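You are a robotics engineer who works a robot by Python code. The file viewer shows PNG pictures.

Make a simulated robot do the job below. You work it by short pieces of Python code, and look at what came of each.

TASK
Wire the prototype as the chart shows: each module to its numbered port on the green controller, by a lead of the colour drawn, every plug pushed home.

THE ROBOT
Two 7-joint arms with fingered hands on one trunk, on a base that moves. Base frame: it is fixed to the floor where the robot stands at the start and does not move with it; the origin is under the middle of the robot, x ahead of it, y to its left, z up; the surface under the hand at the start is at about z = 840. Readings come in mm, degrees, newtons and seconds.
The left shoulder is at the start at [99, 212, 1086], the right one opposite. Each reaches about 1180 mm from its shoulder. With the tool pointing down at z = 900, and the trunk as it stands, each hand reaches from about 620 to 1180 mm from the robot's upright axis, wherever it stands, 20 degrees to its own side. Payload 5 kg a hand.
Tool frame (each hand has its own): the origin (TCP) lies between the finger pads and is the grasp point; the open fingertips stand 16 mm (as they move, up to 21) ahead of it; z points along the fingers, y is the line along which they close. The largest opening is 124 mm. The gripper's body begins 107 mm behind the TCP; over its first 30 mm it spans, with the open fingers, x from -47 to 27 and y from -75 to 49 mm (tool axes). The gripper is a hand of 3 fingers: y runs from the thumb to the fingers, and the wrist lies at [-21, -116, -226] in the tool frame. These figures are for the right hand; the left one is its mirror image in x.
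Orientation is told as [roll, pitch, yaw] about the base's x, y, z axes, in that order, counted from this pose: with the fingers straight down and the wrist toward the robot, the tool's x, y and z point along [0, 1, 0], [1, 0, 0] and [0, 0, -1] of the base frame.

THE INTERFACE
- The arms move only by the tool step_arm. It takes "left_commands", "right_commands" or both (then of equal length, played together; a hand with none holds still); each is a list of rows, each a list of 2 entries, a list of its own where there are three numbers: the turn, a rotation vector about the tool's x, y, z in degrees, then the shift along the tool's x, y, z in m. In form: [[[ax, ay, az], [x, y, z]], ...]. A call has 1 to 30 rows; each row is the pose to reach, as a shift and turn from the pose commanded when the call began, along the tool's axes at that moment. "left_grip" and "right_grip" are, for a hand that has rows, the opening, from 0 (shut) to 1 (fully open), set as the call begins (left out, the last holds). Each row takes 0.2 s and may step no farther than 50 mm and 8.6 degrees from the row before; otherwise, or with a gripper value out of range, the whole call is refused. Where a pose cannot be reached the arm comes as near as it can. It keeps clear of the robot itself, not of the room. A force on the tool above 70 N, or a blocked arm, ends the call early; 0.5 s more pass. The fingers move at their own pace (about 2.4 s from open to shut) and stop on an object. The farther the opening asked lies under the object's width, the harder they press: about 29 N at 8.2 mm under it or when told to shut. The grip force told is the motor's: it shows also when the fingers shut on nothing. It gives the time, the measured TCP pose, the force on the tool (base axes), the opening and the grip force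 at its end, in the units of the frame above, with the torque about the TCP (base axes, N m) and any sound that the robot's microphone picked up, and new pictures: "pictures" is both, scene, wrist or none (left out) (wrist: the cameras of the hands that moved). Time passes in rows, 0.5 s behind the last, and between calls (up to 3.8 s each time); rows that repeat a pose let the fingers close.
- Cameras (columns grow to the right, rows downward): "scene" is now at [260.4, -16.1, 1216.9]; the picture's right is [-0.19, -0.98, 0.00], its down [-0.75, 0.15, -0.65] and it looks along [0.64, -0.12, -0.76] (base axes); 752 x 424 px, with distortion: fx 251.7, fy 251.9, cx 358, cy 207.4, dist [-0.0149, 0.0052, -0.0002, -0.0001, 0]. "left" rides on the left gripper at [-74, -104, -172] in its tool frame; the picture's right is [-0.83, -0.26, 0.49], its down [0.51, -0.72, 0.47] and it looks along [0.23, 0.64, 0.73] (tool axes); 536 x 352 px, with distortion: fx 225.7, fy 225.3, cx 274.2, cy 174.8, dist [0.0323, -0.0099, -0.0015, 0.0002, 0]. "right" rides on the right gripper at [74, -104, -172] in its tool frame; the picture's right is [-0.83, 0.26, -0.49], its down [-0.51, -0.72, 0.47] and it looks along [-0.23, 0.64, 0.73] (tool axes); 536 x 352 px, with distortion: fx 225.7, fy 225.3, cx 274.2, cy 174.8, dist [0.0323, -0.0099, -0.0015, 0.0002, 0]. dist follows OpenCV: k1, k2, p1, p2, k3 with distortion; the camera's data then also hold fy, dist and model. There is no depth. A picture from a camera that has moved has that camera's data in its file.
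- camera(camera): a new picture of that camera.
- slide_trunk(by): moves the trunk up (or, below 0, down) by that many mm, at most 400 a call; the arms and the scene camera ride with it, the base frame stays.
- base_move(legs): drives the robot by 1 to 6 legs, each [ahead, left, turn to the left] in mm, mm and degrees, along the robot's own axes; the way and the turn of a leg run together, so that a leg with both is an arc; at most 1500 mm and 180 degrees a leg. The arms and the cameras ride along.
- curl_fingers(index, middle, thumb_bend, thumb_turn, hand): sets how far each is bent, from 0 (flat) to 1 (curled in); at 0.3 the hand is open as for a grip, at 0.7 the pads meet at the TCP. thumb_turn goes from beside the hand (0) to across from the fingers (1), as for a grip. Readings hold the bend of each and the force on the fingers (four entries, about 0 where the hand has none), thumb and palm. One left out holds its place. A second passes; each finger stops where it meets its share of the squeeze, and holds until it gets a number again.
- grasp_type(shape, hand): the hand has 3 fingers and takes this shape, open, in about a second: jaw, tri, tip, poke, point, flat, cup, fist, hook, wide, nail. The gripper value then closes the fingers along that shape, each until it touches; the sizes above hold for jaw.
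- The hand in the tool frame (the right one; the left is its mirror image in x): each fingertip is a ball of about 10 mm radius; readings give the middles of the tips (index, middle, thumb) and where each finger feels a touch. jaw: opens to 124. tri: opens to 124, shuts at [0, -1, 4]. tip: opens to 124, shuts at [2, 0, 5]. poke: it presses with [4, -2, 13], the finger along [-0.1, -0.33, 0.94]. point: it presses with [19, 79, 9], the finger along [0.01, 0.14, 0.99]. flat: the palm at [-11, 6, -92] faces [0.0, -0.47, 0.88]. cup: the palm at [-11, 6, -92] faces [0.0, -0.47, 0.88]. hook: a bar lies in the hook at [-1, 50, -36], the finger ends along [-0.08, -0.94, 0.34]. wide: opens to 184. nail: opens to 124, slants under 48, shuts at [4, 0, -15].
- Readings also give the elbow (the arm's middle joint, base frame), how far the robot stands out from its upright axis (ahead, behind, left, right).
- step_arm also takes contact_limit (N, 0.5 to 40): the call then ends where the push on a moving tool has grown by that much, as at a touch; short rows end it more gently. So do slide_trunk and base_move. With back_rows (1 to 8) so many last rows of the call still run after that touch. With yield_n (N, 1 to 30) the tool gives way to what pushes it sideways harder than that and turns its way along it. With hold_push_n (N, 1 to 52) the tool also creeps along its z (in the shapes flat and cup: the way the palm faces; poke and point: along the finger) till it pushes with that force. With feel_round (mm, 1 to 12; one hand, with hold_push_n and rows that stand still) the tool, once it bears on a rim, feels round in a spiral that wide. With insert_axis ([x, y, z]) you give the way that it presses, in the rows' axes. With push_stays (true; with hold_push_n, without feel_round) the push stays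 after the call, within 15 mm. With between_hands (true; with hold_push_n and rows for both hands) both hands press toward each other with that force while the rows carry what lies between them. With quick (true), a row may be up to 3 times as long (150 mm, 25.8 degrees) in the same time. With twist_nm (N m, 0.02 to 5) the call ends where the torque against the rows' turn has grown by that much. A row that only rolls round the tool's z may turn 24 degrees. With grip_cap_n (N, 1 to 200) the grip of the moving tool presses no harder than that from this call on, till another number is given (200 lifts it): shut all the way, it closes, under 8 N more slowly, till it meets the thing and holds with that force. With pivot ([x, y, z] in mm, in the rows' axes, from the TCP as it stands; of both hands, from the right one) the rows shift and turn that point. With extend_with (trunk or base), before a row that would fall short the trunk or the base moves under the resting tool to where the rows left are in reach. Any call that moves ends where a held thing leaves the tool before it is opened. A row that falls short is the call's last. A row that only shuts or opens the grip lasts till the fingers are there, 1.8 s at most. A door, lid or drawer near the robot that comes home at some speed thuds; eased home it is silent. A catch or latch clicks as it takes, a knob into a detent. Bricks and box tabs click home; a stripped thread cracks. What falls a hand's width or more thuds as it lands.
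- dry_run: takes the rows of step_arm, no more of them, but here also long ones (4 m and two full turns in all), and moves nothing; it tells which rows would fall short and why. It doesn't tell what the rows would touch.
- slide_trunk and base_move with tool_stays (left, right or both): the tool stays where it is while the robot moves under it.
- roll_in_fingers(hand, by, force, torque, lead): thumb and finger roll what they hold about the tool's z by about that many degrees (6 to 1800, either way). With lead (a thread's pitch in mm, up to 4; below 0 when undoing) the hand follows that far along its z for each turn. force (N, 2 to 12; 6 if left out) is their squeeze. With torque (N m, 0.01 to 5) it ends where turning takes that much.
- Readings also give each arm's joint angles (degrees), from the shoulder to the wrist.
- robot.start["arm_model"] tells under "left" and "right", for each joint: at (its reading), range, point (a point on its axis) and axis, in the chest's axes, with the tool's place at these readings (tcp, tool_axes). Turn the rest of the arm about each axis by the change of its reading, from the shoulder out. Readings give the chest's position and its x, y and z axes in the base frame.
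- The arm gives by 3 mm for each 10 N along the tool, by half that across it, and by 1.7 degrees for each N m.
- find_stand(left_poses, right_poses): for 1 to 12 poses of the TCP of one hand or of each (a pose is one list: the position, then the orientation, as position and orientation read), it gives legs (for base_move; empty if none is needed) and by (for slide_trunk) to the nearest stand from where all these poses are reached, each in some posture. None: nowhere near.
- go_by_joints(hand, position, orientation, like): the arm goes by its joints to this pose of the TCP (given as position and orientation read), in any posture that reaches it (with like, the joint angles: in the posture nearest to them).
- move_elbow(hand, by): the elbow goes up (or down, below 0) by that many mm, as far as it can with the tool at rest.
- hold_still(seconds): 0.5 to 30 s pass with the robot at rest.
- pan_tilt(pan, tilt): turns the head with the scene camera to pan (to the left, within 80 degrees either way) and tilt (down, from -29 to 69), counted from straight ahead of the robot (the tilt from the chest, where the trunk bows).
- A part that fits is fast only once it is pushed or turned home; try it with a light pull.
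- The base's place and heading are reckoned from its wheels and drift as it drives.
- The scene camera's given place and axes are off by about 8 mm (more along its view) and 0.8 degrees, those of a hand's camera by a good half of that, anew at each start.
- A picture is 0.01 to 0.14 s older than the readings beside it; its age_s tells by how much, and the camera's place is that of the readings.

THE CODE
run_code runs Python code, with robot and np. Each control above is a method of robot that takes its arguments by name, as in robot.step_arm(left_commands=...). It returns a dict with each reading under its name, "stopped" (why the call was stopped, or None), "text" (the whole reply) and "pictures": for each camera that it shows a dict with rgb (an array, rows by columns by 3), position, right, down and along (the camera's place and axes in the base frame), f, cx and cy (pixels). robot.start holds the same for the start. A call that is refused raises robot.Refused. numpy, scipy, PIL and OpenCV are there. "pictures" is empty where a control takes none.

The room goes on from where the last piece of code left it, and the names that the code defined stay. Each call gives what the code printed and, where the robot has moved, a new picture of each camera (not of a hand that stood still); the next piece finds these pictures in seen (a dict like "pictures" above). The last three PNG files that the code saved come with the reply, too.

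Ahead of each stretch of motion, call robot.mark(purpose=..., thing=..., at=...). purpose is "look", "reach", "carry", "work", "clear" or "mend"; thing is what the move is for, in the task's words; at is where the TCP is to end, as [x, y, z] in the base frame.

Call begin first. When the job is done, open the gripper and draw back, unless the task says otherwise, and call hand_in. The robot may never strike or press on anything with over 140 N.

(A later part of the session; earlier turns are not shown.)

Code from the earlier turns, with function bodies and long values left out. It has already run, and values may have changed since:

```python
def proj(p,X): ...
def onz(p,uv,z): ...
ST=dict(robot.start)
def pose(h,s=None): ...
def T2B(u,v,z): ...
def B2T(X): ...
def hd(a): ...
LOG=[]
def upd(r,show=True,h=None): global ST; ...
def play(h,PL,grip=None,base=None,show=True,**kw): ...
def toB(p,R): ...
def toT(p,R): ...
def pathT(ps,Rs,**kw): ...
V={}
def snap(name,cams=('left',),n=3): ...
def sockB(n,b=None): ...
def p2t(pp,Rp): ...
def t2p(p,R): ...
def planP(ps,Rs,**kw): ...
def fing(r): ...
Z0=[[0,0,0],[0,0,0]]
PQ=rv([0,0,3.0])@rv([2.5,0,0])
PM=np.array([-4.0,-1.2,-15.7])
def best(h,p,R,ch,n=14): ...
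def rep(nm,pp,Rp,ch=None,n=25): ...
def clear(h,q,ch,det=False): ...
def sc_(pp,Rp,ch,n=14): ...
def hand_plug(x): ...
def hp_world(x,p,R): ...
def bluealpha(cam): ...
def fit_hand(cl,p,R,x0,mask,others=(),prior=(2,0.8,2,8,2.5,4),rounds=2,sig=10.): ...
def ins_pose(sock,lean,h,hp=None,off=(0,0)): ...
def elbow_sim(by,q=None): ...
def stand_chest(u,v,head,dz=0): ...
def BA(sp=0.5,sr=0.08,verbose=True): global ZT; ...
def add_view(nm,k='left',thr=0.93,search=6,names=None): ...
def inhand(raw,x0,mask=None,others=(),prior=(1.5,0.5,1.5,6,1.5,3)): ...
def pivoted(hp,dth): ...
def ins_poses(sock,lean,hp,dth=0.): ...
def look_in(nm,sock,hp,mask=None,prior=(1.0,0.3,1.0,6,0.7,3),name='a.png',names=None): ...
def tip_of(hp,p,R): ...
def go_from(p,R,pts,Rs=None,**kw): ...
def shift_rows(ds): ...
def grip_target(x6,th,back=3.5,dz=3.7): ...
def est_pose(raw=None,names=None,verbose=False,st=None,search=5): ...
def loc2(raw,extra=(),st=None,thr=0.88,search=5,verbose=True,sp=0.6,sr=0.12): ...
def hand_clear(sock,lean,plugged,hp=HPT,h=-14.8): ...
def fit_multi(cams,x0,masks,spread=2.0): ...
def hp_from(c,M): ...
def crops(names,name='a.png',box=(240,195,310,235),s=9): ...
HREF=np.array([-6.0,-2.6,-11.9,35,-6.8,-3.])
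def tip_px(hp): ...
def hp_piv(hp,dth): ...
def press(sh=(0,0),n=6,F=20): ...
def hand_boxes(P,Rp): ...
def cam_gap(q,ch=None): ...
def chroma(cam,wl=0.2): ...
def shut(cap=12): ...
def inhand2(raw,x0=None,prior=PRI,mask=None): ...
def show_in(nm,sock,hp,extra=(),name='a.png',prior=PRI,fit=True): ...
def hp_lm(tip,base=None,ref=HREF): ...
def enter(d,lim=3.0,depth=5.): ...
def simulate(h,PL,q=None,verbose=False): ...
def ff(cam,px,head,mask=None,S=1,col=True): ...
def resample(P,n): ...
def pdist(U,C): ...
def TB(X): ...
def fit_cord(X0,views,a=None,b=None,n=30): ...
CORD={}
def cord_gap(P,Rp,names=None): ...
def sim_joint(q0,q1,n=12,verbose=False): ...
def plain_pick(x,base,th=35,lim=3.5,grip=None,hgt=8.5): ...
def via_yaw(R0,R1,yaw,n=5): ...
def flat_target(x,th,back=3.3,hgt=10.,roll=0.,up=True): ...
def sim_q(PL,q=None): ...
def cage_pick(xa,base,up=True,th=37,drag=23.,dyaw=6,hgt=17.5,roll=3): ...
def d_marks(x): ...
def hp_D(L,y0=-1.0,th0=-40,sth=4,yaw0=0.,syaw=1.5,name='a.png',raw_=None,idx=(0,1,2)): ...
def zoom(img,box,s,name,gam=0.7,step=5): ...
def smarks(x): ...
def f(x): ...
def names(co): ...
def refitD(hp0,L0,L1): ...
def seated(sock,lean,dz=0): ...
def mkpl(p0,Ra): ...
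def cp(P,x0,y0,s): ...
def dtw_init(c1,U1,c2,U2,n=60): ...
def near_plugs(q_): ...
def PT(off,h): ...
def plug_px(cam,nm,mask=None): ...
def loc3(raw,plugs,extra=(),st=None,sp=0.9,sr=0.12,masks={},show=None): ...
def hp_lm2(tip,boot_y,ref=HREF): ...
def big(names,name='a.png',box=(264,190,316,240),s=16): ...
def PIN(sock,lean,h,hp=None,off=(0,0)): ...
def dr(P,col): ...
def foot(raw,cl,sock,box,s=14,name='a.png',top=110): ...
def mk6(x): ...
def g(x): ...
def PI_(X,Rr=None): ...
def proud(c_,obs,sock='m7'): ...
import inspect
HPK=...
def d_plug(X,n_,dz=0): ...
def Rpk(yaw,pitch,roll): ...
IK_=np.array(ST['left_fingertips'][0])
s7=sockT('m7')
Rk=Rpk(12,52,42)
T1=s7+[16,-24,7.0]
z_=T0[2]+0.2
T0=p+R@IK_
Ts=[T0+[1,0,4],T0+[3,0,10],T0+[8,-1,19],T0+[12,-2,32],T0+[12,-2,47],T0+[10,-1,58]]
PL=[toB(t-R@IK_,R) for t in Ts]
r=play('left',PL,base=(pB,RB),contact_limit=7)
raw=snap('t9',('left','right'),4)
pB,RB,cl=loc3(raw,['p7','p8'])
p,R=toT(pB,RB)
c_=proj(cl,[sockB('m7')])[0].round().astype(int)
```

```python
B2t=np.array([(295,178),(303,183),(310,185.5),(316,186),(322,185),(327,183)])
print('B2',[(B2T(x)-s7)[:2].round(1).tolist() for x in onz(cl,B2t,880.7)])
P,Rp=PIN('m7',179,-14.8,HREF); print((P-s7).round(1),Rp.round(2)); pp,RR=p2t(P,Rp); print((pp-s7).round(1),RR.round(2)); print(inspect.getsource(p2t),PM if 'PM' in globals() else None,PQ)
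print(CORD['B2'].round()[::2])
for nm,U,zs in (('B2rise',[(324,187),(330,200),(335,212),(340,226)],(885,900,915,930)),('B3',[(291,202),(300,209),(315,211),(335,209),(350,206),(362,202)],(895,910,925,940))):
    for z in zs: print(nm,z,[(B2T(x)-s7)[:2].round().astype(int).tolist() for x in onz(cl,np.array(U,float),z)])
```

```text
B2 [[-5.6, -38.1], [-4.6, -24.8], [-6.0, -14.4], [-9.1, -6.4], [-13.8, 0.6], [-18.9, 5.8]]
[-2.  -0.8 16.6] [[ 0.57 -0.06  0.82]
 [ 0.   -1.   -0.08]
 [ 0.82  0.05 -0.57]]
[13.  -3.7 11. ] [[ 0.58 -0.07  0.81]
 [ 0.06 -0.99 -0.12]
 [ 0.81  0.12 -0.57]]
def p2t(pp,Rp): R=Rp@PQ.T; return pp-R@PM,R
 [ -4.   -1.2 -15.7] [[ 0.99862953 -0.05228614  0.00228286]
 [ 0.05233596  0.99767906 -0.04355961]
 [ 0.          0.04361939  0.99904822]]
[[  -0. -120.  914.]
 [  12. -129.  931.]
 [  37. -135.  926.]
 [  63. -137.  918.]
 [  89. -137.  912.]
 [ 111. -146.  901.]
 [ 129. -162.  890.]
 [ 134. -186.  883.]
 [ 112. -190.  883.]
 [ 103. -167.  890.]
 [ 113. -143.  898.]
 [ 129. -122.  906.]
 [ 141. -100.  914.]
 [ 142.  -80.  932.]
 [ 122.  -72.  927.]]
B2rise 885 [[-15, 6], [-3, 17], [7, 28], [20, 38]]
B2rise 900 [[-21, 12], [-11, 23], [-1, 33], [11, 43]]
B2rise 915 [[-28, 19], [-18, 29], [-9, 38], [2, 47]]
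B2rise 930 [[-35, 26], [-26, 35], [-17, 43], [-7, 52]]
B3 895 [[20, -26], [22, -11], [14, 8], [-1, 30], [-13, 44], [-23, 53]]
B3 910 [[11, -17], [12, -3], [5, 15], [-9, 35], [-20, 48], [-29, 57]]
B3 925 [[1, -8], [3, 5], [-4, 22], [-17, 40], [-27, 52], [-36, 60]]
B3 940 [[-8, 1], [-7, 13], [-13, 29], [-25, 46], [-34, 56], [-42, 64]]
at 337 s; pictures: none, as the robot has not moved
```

```python
P,Rp=PIN('m7',179,-7,HREF); Ph=P-42*Rp[:,2]+[0,0,8]
P0_,Rp0_=t2p(p,R)
PL=planP([P0_,(P0_+Ph)/2+[-8,0,8],Ph],[Rp0_,Rp],step=14,astep=5)
qq=simulate('left',PL,verbose=True); print(near_plugs(qq),(P0_-s7).round(),(Ph-s7).round())
```

```text
0 [ 119. -142.  970.] [117.  31. -82.  96.  82. -65. -62.] 0.0 88 {'boxes': 80, 'feat': 73, 'plugs': 59}
1 [ 115. -142.  966.] [116.  33. -82.  99.  79. -61. -59.] 0.0 94 {'boxes': 77, 'feat': 72, 'plugs': 57}
2 [ 112. -143.  962.] [114.  35. -81. 102.  76. -57. -56.] 0.0 98 {'chart': 93, 'boxes': 75, 'feat': 71, 'plugs': 56}
3 [ 109. -143.  958.] [112.  37. -80. 104.  72. -52. -52.] 0.0 102 {'chart': 82, 'boxes': 72, 'feat': 70, 'plugs': 55}
4 [ 106. -143.  953.] [109.  39. -79. 107.  68. -48. -48.] 0.0 106 {'chart': 73, 'boxes': 68, 'feat': 66, 'plugs': 52}
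5 [ 103. -144.  948.] [107.  40. -78. 109.  62. -44. -44.] 0.0 108 {'chart': 69, 'boxes': 65, 'feat': 63, 'plugs': 46}
6 [ 101. -144.  943.] [103.  41. -77. 110.  56. -40. -39.] 0.0 109 {'chart': 69, 'boxes': 61, 'feat': 60, 'plugs': 41}
7 [ 100. -144.  937.] [100.  42. -75. 112.  49. -37. -34.] 0.0 110 {'chart': 73, 'boxes': 55, 'feat': 58, 'plugs': 36}
8 [  99. -144.  932.] [ 96.  42. -73. 112.  44. -35. -30.] 0.0 110 {'chart': 79, 'boxes': 48, 'feat': 56, 'plugs': 33}
9 [  99. -144.  930.] [ 95.  43. -72. 113.  42. -34. -29.] 0.0 110 {'chart': 81, 'table': 94, 'boxes': 45, 'feat': 56, 'plugs': 32}
n 10 q_end [ 95.  43. -72. 113.  42. -34. -29.] elbowT [-270.  390. 1022.] err 0.0 margin 31 cam 88 jump 7 {'chart': 69, 'table': 94, 'boxes': 45, 'feat': 56, 'plugs': 32}
[] [-10.   4. 103.] [-36.   3.  56.]
at 337 s; pictures: none, as the robot has not moved
```

```python
robot.mark(purpose='reach',thing='blue plug in the LAMP',at=T2B(*p2t(P,Rp)[0]).tolist())
r=play('left',PL,31/124,base=(pB,RB)); fing(r); print(r['left_shape'],r['left_bend'])
raw=snap('t10',('left','right'),4); pB,RB,cl=loc3(raw,['m6'])
p,R=toT(pB,RB); print((p+np.array(ST['left_fingertips'])@R.T-s7).round(1))
c_=proj(cl,[sockB('m7')])[0].round().astype(int); print(c_)
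foot(raw,cl,'m7',(c_[0]-40,c_[1]-25,c_[0]+10,c_[1]+25),s=14,name='a.png',top=170)
zoom(raw,(250,160,350,260),10,'b.png',gam=0.55)
zoom(V['t10_right'],(110,160,230,250),10,'c.png',gam=0.7,step=10)
```

```text
left t 339.4 p [847.5, -399.0, 930.9] o [54.8, -6.8, -111.6] F [-0.4, 0.0, -0.3] w 31.6 g 0.1 q [94.2, 42.3, -71.6, 112.8, 41.8, -34.5, -29.2] elb [663.0, 222.1, 1021.2]
  | left joints allow a turn about the tool's z of: [230.0, -230.0]
   tips [[-4.3, 25.5, -15.2], [11.9, -4.1, -57.5], [-3.7, -26.5, -16.0]] ff [0.0, 0.1, 0.1, 0.0, 0.0, 0.0] T [0.01, 0.0, 0.01] {}
nail [0.71, 0.93, 0.5, 1.0]
n [ 0.34  1.13 -0.71 -0.08  0.03  0.  ] {'m6': [-0.1, -0.3]}
[[-38.2 -23.7  60.3]
 [-61.1  11.8  94.2]
 [-35.1  28.   55.1]]
[319 228]
at 339 s; pictures: scene, left, a.png, b.png, c.png
```

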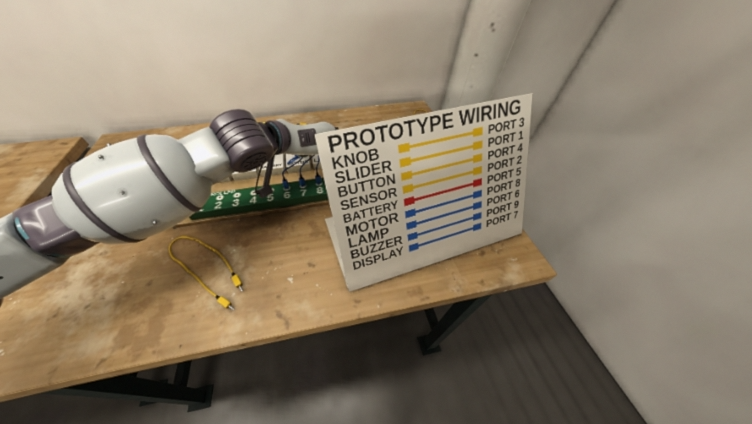

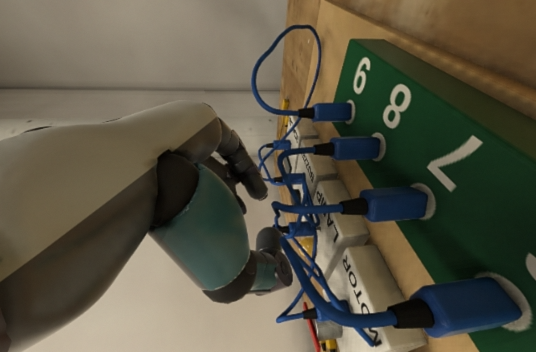

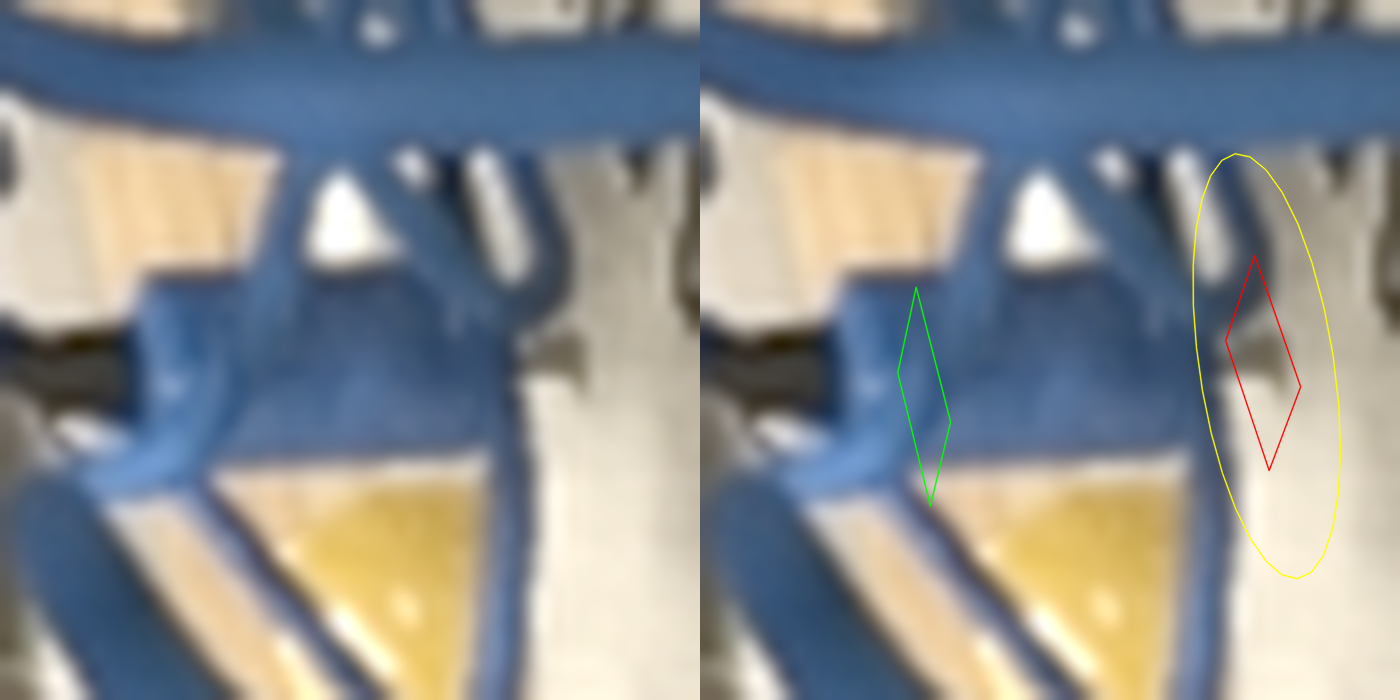

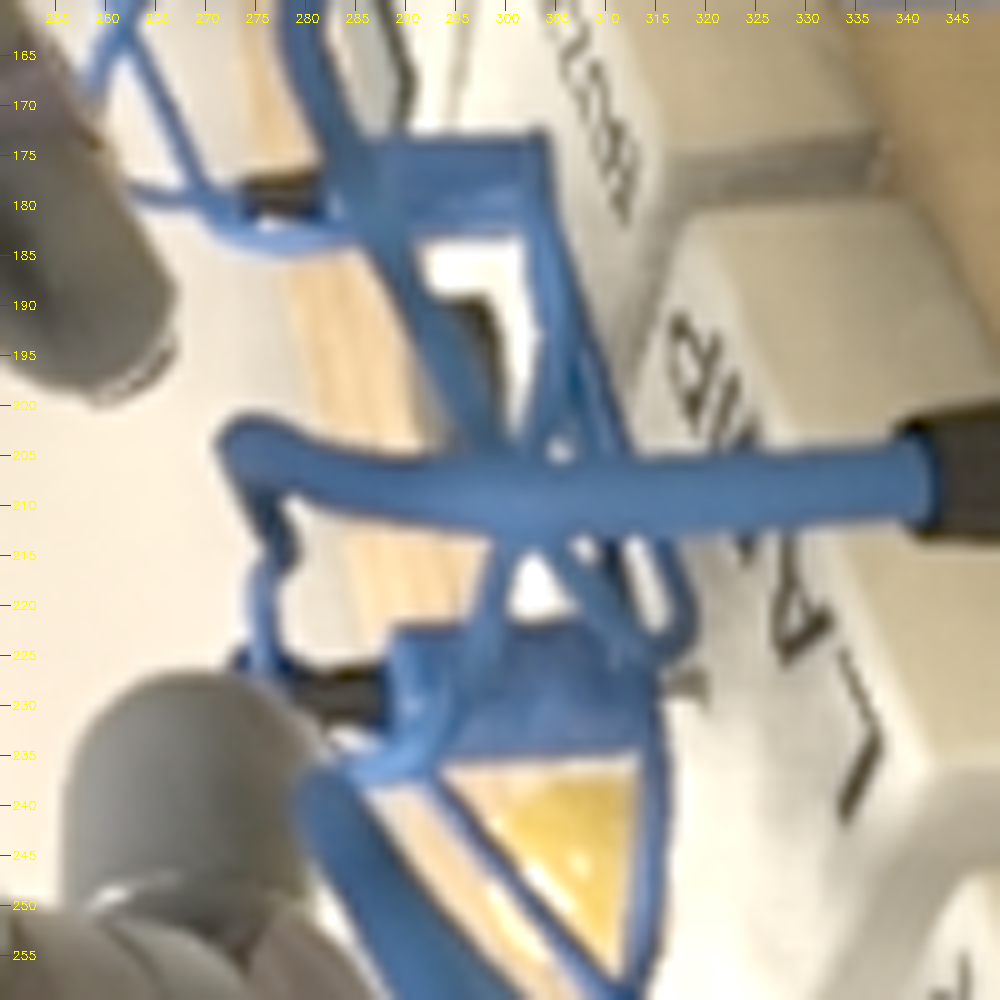

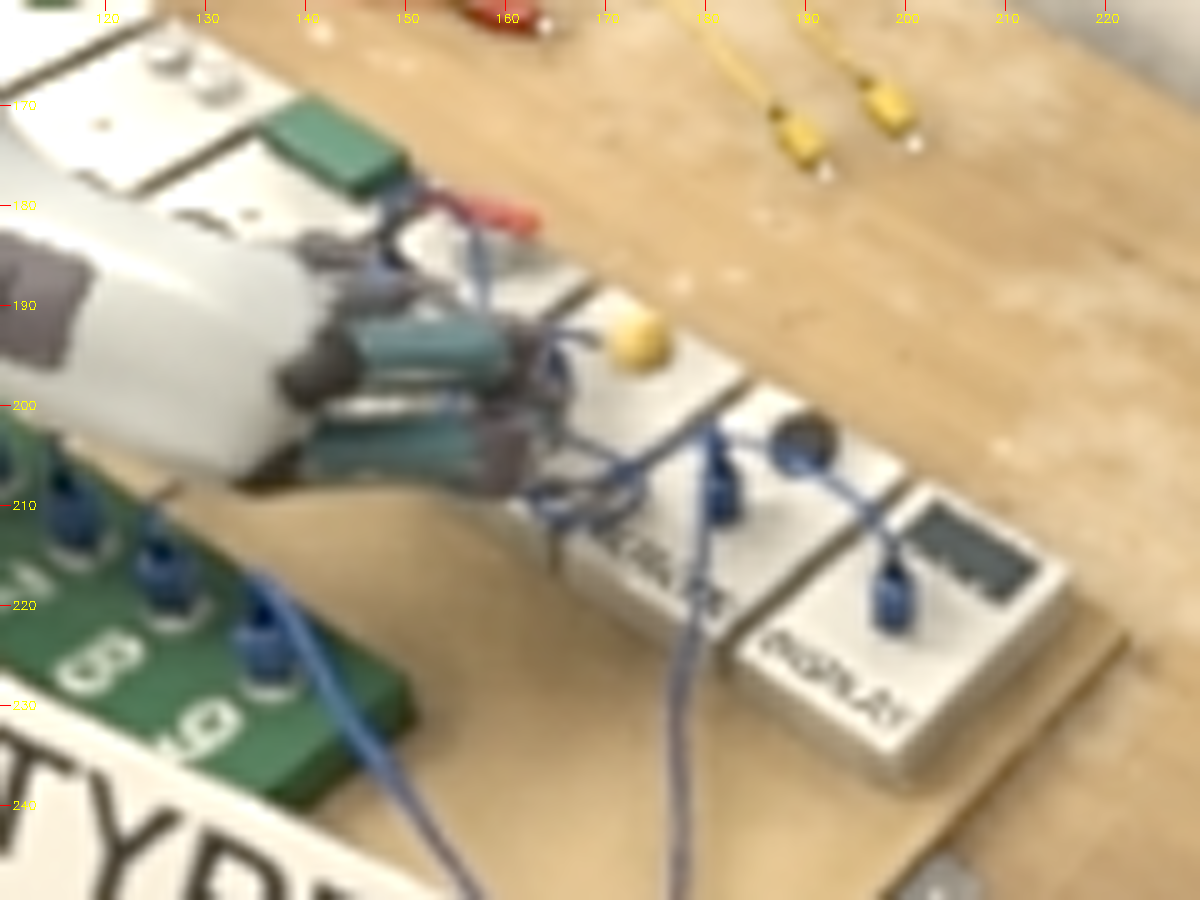

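```python
print(proud(cl,279.5))
P,Rp=PIN('m7',179,-10.0,HREF); P0_,Rp0_=t2p(p,R)
PL=planP([P0_,P+[-12,0,7],P],[Rp0_,Rp],step=9)
qq=simulate('left',PL); print(near_plugs(qq))
r=play('left',PL,base=(pB,RB),contact_limit=4); fing(r)
raw=snap('t11',('left',),4); pB,RB,cl=loc3(raw,['m6'])
p,R=toT(pB,RB); print((p+np.array(ST['left_fingertips'])@R.T-s7).round(1),(t2p(p,R)[0]-s7).round(1))
c_=proj(cl,[sockB('m7')])[0].round().astype(int); print(c_)
foot(raw,cl,'m7',(c_[0]-40,c_[1]-25,c_[0]+10,c_[1]+25),s=14,name='a.png',top=170)
zoom(raw,(230,165,330,265),10,'b.png',gam=0.55)
```

```text
5.2
n 8 q_end [ 94.  40. -74. 106.  43. -29. -33.] elbowT [-262.  374. 1012.] err 0.0002 margin 34 cam 99 jump 1 {'chart': 82, 'table': 59, 'boxes': 9, 'feat': 18, 'plugs': 13}
[('m8', 17, 4, [91, -192, 920, 12]), ('m6', 13, 3, [114, -105, 903, 14]), ('p6', 18, 14, [-46, -27, 923, 22])]
left t 342.1 p [880.2, -411.0, 895.2] o [55.2, -6.8, -111.6] F [-0.1, 0.7, 1.7] w 31.6 g 0.1 q [93.7, 40.1, -73.9, 106.2, 41.8, -29.4, -31.7] elb [664.5, 203.3, 1011.8]
  | left joints allow a turn about the tool's z of: [230.0, -250.0]
   tips [[-4.3, 25.5, -15.2], [11.9, -4.1, -57.5], [-3.7, -26.5, -16.0]] ff [0.0, 0.1, 0.0, 0.0, 0.1, 0.0] T [0.03, 0.03, -0.01] {}
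n [-3.02  0.12  0.08 -0.   -0.07  0.04] {'m6': [0.6, -0.0]}
[[ -4.2 -28.8  28. ]
 [-27.4   6.7  61.6]
 [ -1.1  22.8  22.7]] [-2.7 -2.3 25.3]
[293 215]
at 342 s; pictures: scene, left, a.png, b.png
```

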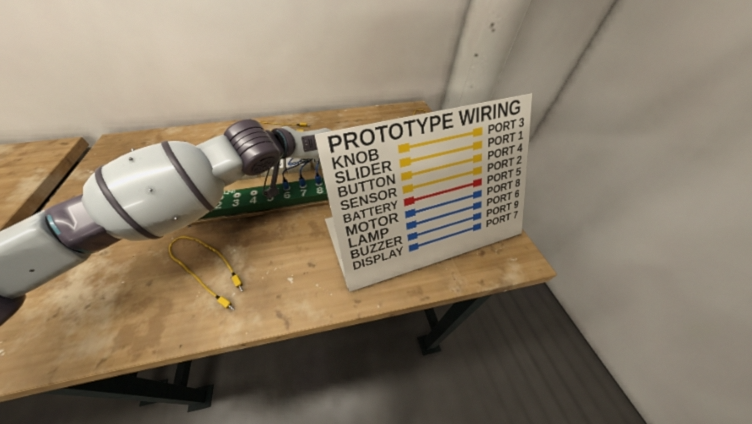

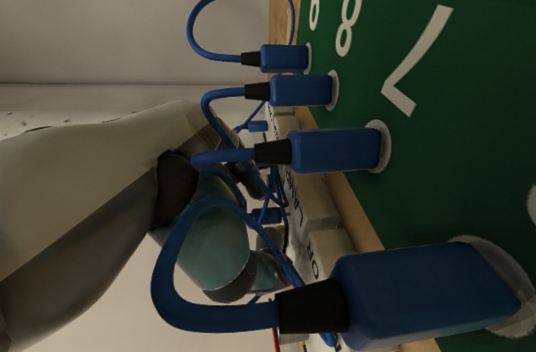

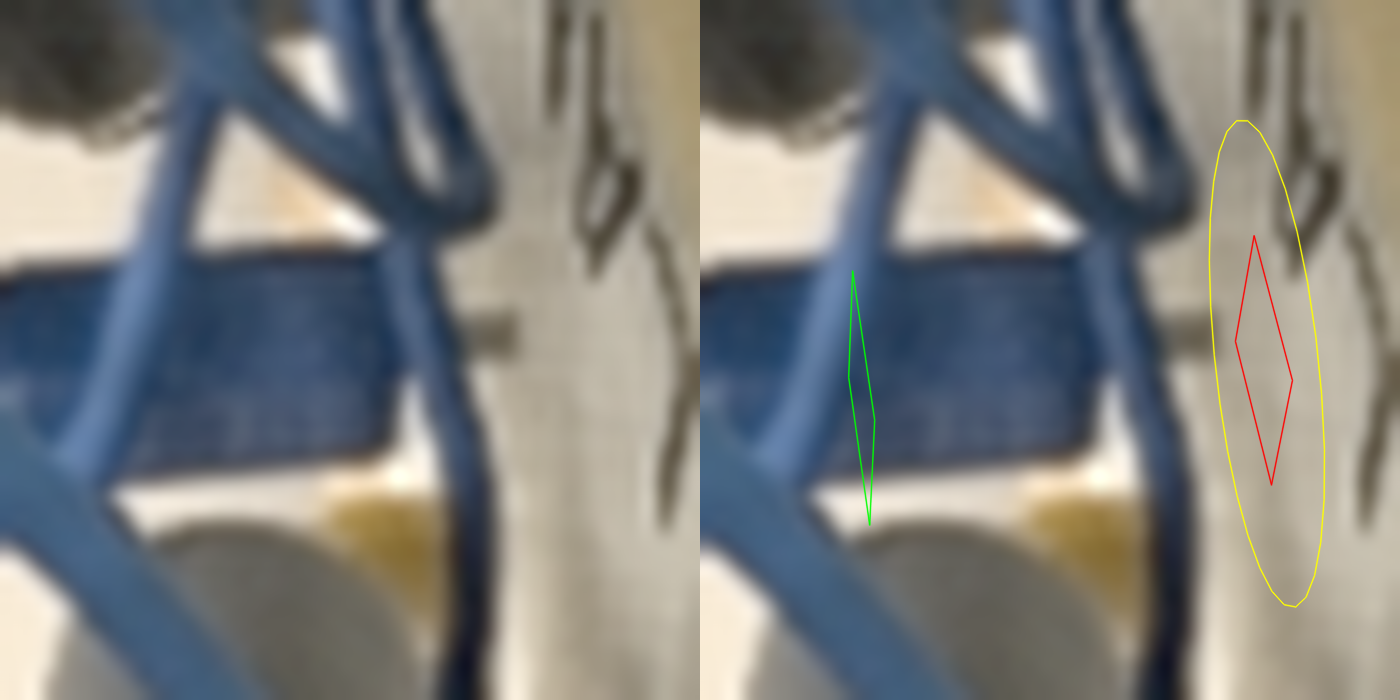

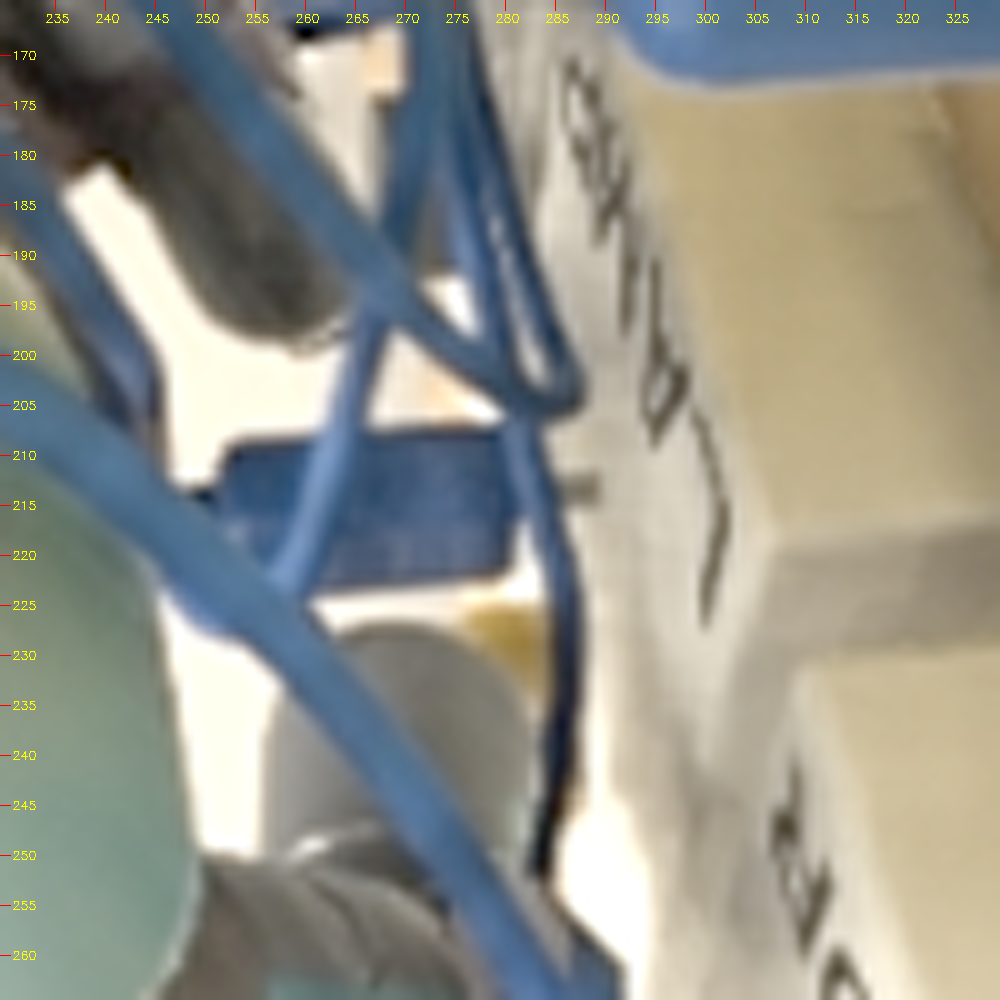

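```python
pB,RB,cl=loc2(raw,[('m7',np.array([289,213.5]))]); p,R=toT(pB,RB); print((t2p(p,R)[0]-s7).round(1))
robot.mark(purpose='work',thing='blue plug in the LAMP',at=T2B(*(p-[0,0,5])).tolist())
r=robot.step_arm(left_commands=[Z0]*2,left_grip=0,grip_cap_n=12); upd(r,True,'left'); fing(r)
raw=snap('t12',('left',),4)
big(['t11','t12'],'a.png',box=(240,185,310,245),s=11)
```

```text
n [-0.05  0.93 -0.13 -0.12 -0.01  0.01] {'m7': [0.0, -0.3]}
[-2.2 -0.8 22.3]
left t 343.2 p [880.2, -411.1, 895.2] o [55.2, -6.8, -111.7] F [-0.1, 1.1, 1.2] w 17.9 g 0.1 q [93.7, 40.1, -73.9, 106.2, 41.8, -29.4, -31.8] elb [664.5, 203.3, 1011.8]
  | left joints allow a turn about the tool's z of: [230.0, -250.0]
   tips [[-4.8, 17.1, -13.3], [12.7, -3.9, -56.0], [-2.9, -20.8, -15.5]] ff [0.0, 0.1, 0.1, 0.0, 0.0, 0.0] T [0.02, 0.03, 0.02] {}
at 343 s; pictures: scene, left, a.png
```

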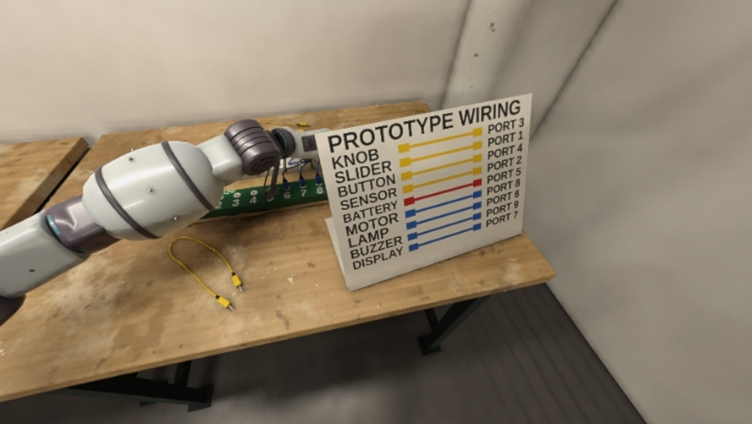

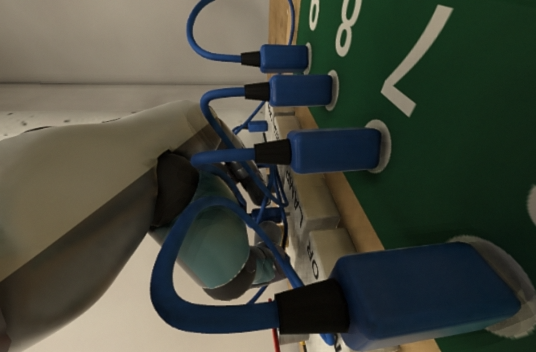

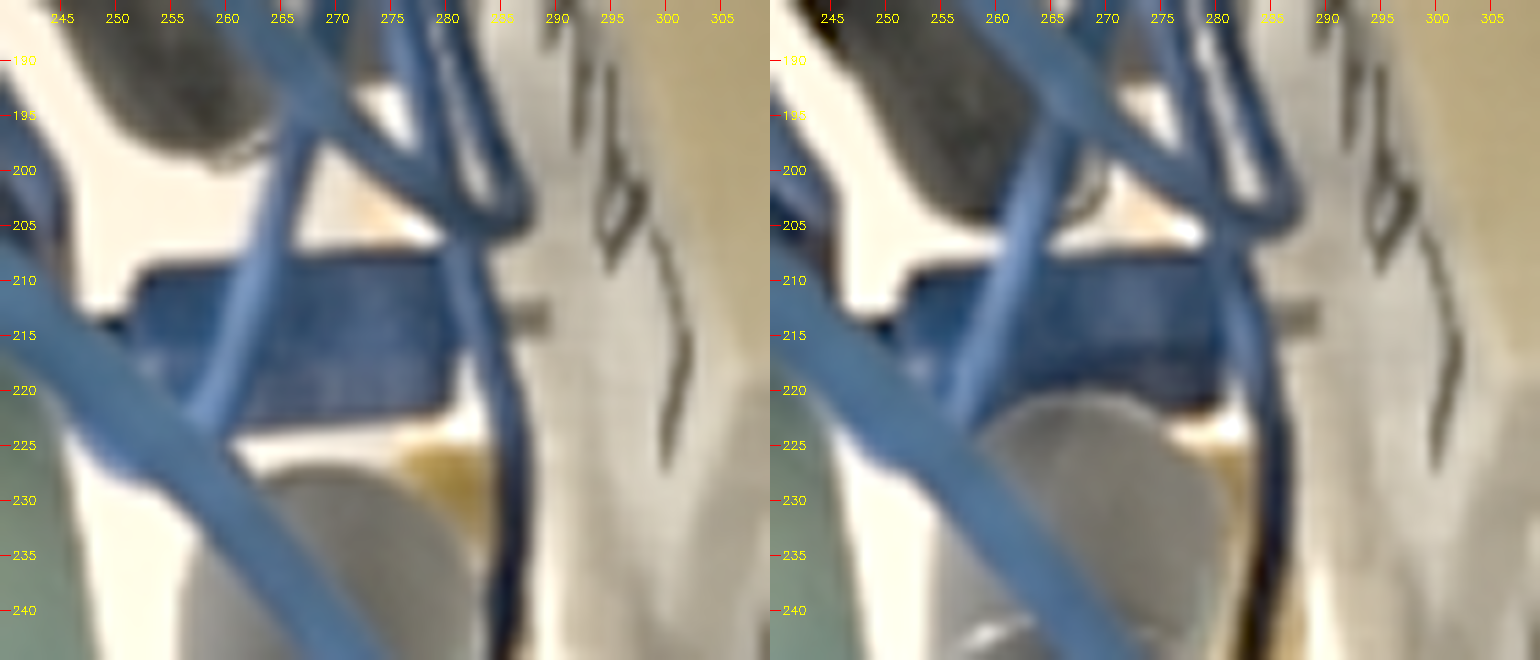

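```python
r=press(0.5*hd(179)[:2],n=11,F=24)
raw=snap('t13',('left',),4)
big(['t12','t13'],'a.png',box=(240,185,310,245),s=11)
```

```text
left t 345.5 p [879.0, -412.2, 883.5] o [55.4, -7.2, -111.7] F [2.6, 2.3, 24.4] w 4.9 g 29.2 q [92.5, 39.9, -73.8, 105.5, 40.9, -28.2, -31.9] elb [661.2, 208.3, 1004.8]
  | left joints allow a turn about the tool's z of: [230.0, -100.0]
   tips [[-6.3, 10.7, -13.9], [12.9, -3.7, -69.6], [-1.1, -16.0, -17.5]] ff [27.4, 0.0, 0.1, 0.0, 25.1, 0.0] T [0.1, 0.3, -0.01] {'left_touch': [[-2.9, 3.8, -9.1], None, [-0.8, -7.6, -11.1]]}
at 346 s; pictures: scene, left, a.png
```

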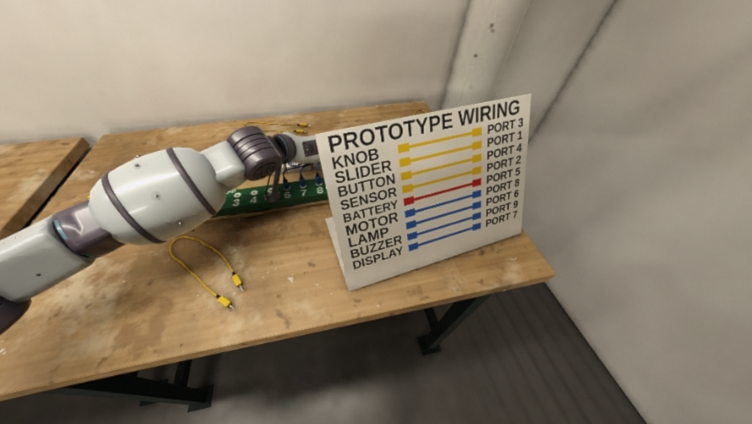

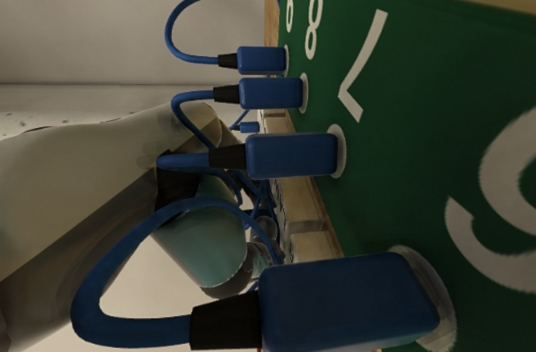

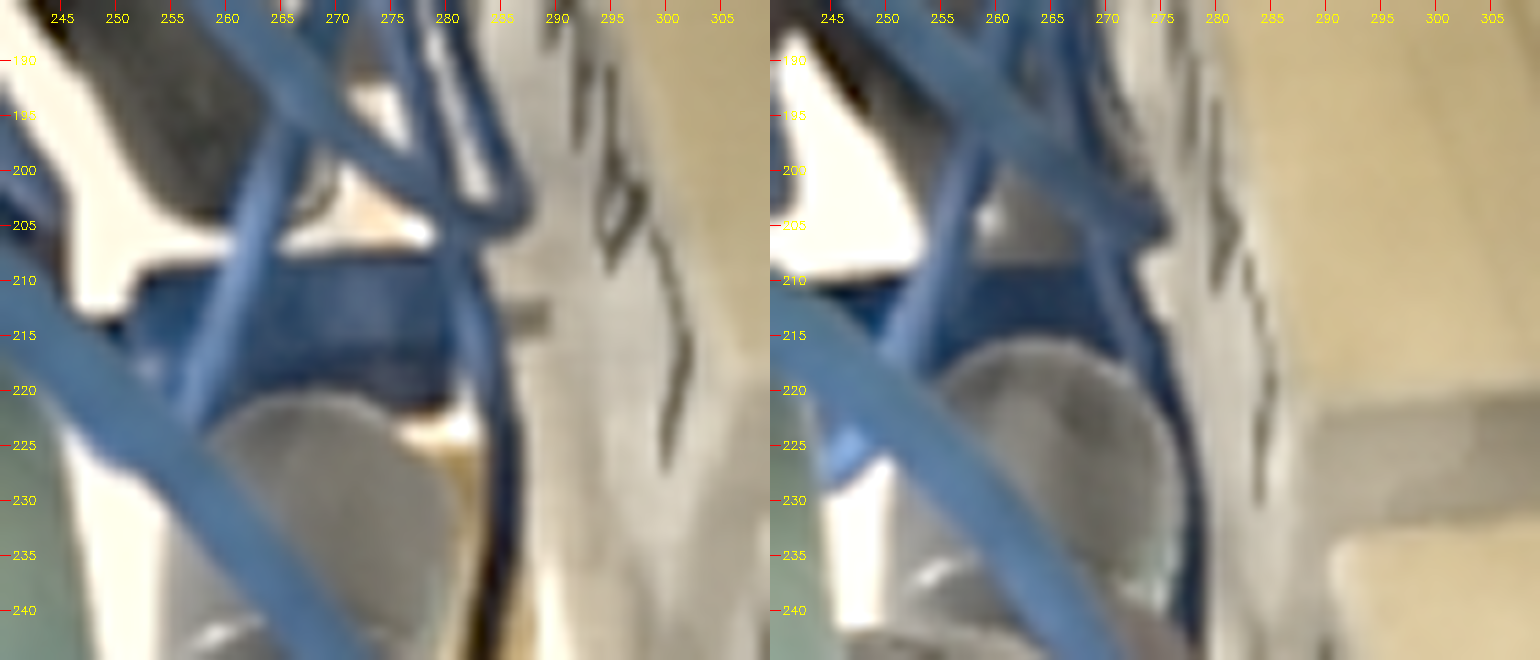

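```python
zoom(raw,(205,175,295,250),12,'a.png',gam=0.5)
for i,l in enumerate(LOG):
    t_=l.get('text','')
    if 'heard' in t_ or (l.get('left_wrist_force') and l['left_wrist_force'][2]>15):
        print(i,l['clock'],l['left_position'],l['left_wrist_force'],l['left_fingertips'][0],l['left_fingertips'][2],[x for x in t_.split('\n') if 'heard' in x])
rr=snap('t13',('right',),4); zoom(V['t13_right'],(110,160,230,250),10,'c.png',gam=0.7,step=10)
```

```text
30 67.9 [754.7, -394.3, 884.2] [2.3, 0.4, 17.9] [-5.6, 12.5, -13.3] [-0.2, -12.5, -18.2] ['heard: snap']
41 85.9 [854.5, -481.9, 888.7] [0.6, 2.2, 12.2] [-6.1, 11.2, -14.8] [0.0, -15.1, -17.6] ['heard: snap']
53 118.4 [762.5, -355.1, 890.4] [3.3, 1.6, 16.3] [-7.9, 12.4, -13.9] [-0.6, -13.7, -18.5] []
54 119.5 [762.8, -354.5, 885.6] [2.9, 5.9, 20.5] [-7.6, 11.7, -15.1] [1.0, -13.3, -18.8] ['heard: snap']
65 144.9 [899.3, -343.7, 886.9] [-2.5, 3.6, 15.3] [-6.7, 10.7, -13.9] [-0.5, -14.6, -17.9] ['heard: snap']
69 152.7 [761.7, -358.4, 885.7] [1.8, -1.5, 17.5] [-5.7, 10.3, -13.9] [0.2, -15.5, -18.6] []
78 176.5 [835.6, -547.5, 889.6] [-2.8, 2.9, 17.0] [-6.5, 12.1, -13.1] [1.9, -14.2, -18.0] []
79 177.8 [833.6, -545.3, 883.1] [-0.3, 1.9, 21.3] [-6.5, 12.1, -13.1] [1.6, -12.8, -17.5] ['heard: snap']
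89 201.9 [773.1, -316.8, 886.7] [1.0, 2.2, 17.4] [-7.0, 10.4, -13.7] [0.8, -14.7, -18.8] ['heard: snap']
99 231.3 [787.4, -271.0, 878.9] [1.3, -0.9, 23.2] [-6.1, 13.2, -14.4] [-4.7, -14.3, -16.7] ['heard: snap']
112 260.2 [876.9, -411.1, 887.9] [0.8, 4.7, 23.4] [-5.9, 11.4, -13.5] [1.9, -15.1, -17.5] []
113 261.7 [876.6, -411.6, 885.6] [0.7, 5.1, 30.6] [-5.9, 11.4, -13.5] [2.6, -14.3, -16.5] []
161 345.5 [879.0, -412.2, 883.5] [2.6, 2.3, 24.4] [-6.3, 10.7, -13.9] [-1.1, -16.0, -17.5] []
at 346 s; pictures: a.png, c.png
```

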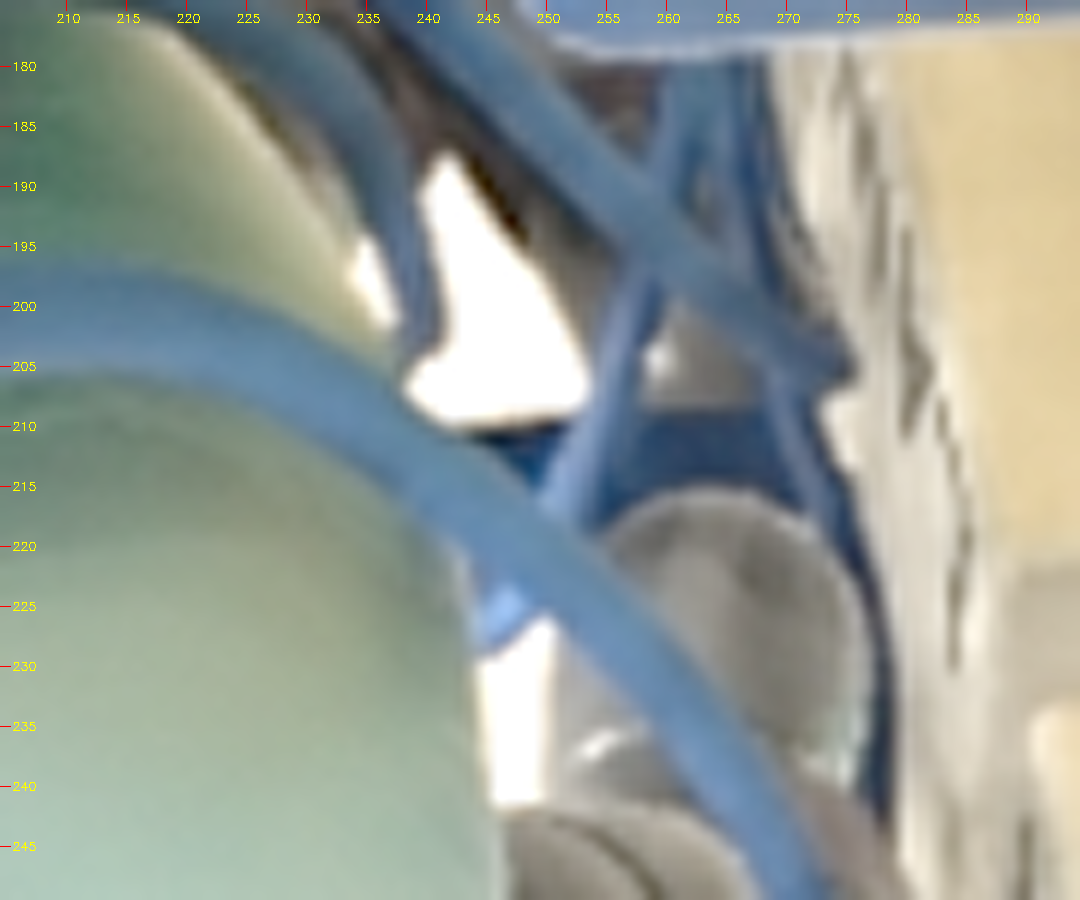

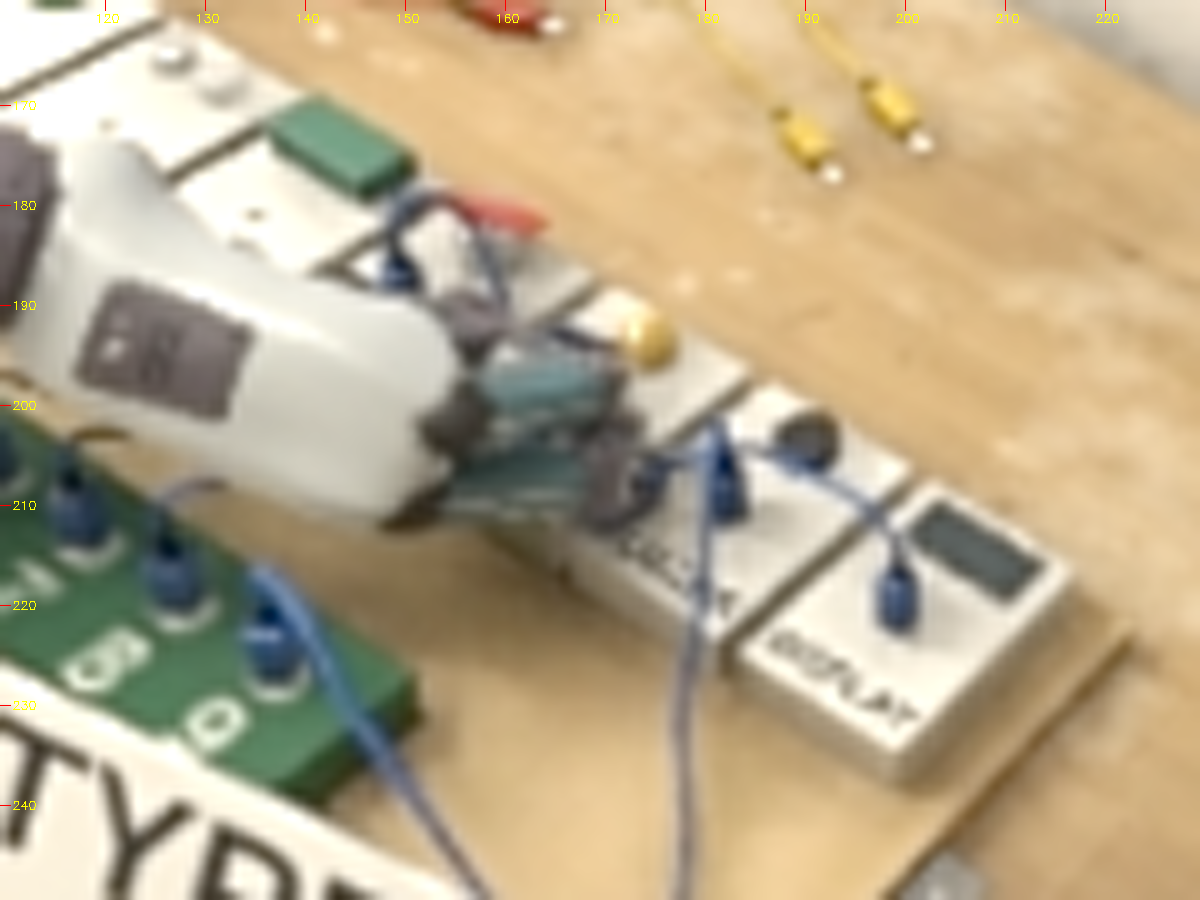

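```python
robot.mark(purpose='mend',thing='blue plug in the LAMP',at=[880,-411,896])
r=robot.step_arm(left_commands=[Z0],left_grip=19/124); upd(r,True,'left'); fing(r)
```

```text
left t 347.7 p [878.7, -412.4, 886.2] o [55.2, -7.1, -111.7] F [-1.7, 0.0, 3.3] w 20.6 g 0.1 q [92.7, 40.1, -73.8, 105.9, 41.3, -28.5, -31.9] elb [661.2, 206.2, 1006.8]
  | left joints allow a turn about the tool's z of: [230.0, -100.0]
   tips [[-5.3, 19.3, -15.1], [12.5, -4.4, -56.6], [-1.7, -21.8, -16.9]] ff [0.1, 1.8, 0.0, 0.1, 0.1, 0.0] T [0.05, -0.03, -0.04] {'left_touch': [None, [18.7, 1.7, -28.2], None]}
at 348 s; pictures: scene, left
```

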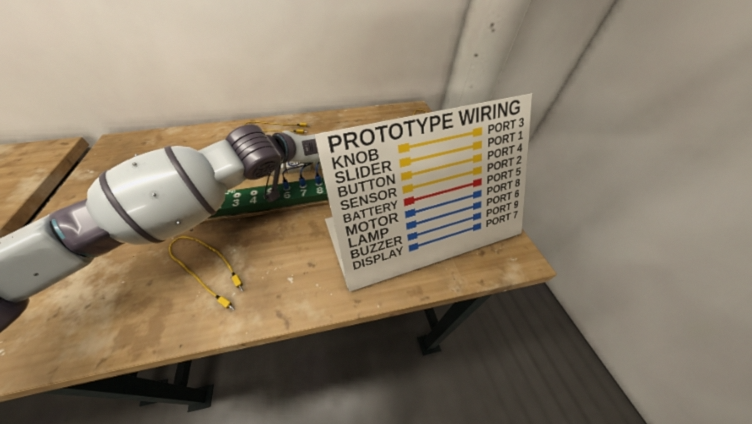

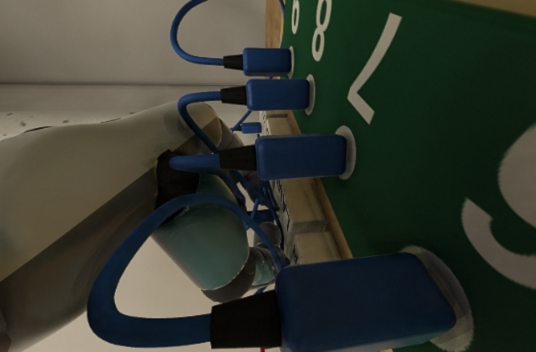

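```python
pc,Rc=pose('left'); d_=np.array([880.2,-411.2,896.4])-pc+[0,0,0.6]
dT=B2T(d_)-B2T(np.zeros(3))
r=robot.step_arm(left_commands=shift_rows([dT*0.55,dT])); upd(r,True,'left'); fing(r)
raw=snap('t14',('left',),4)
big(['t12','t14'],'a.png',box=(240,185,310,245),s=11)
```

```text
left t 348.6 p [879.5, -410.3, 886.1] o [55.2, -6.9, -111.7] F [-4.3, 0.8, 6.4] w 20.2 g 0.1 q [92.7, 40.1, -73.9, 105.8, 41.2, -28.7, -32.1] elb [661.2, 206.2, 1006.8]
  | left joints allow a turn about the tool's z of: [230.0, -100.0]
   tips [[-5.3, 19.3, -15.1], [12.5, -4.4, -56.6], [-2.3, -20.1, -17.0]] ff [0.1, 2.2, 0.1, 0.1, 0.1, 0.1] T [0.17, -0.01, 0.05] {'left_touch': [None, [18.3, 3.2, -28.5], None]}
at 349 s; pictures: scene, a.png
```

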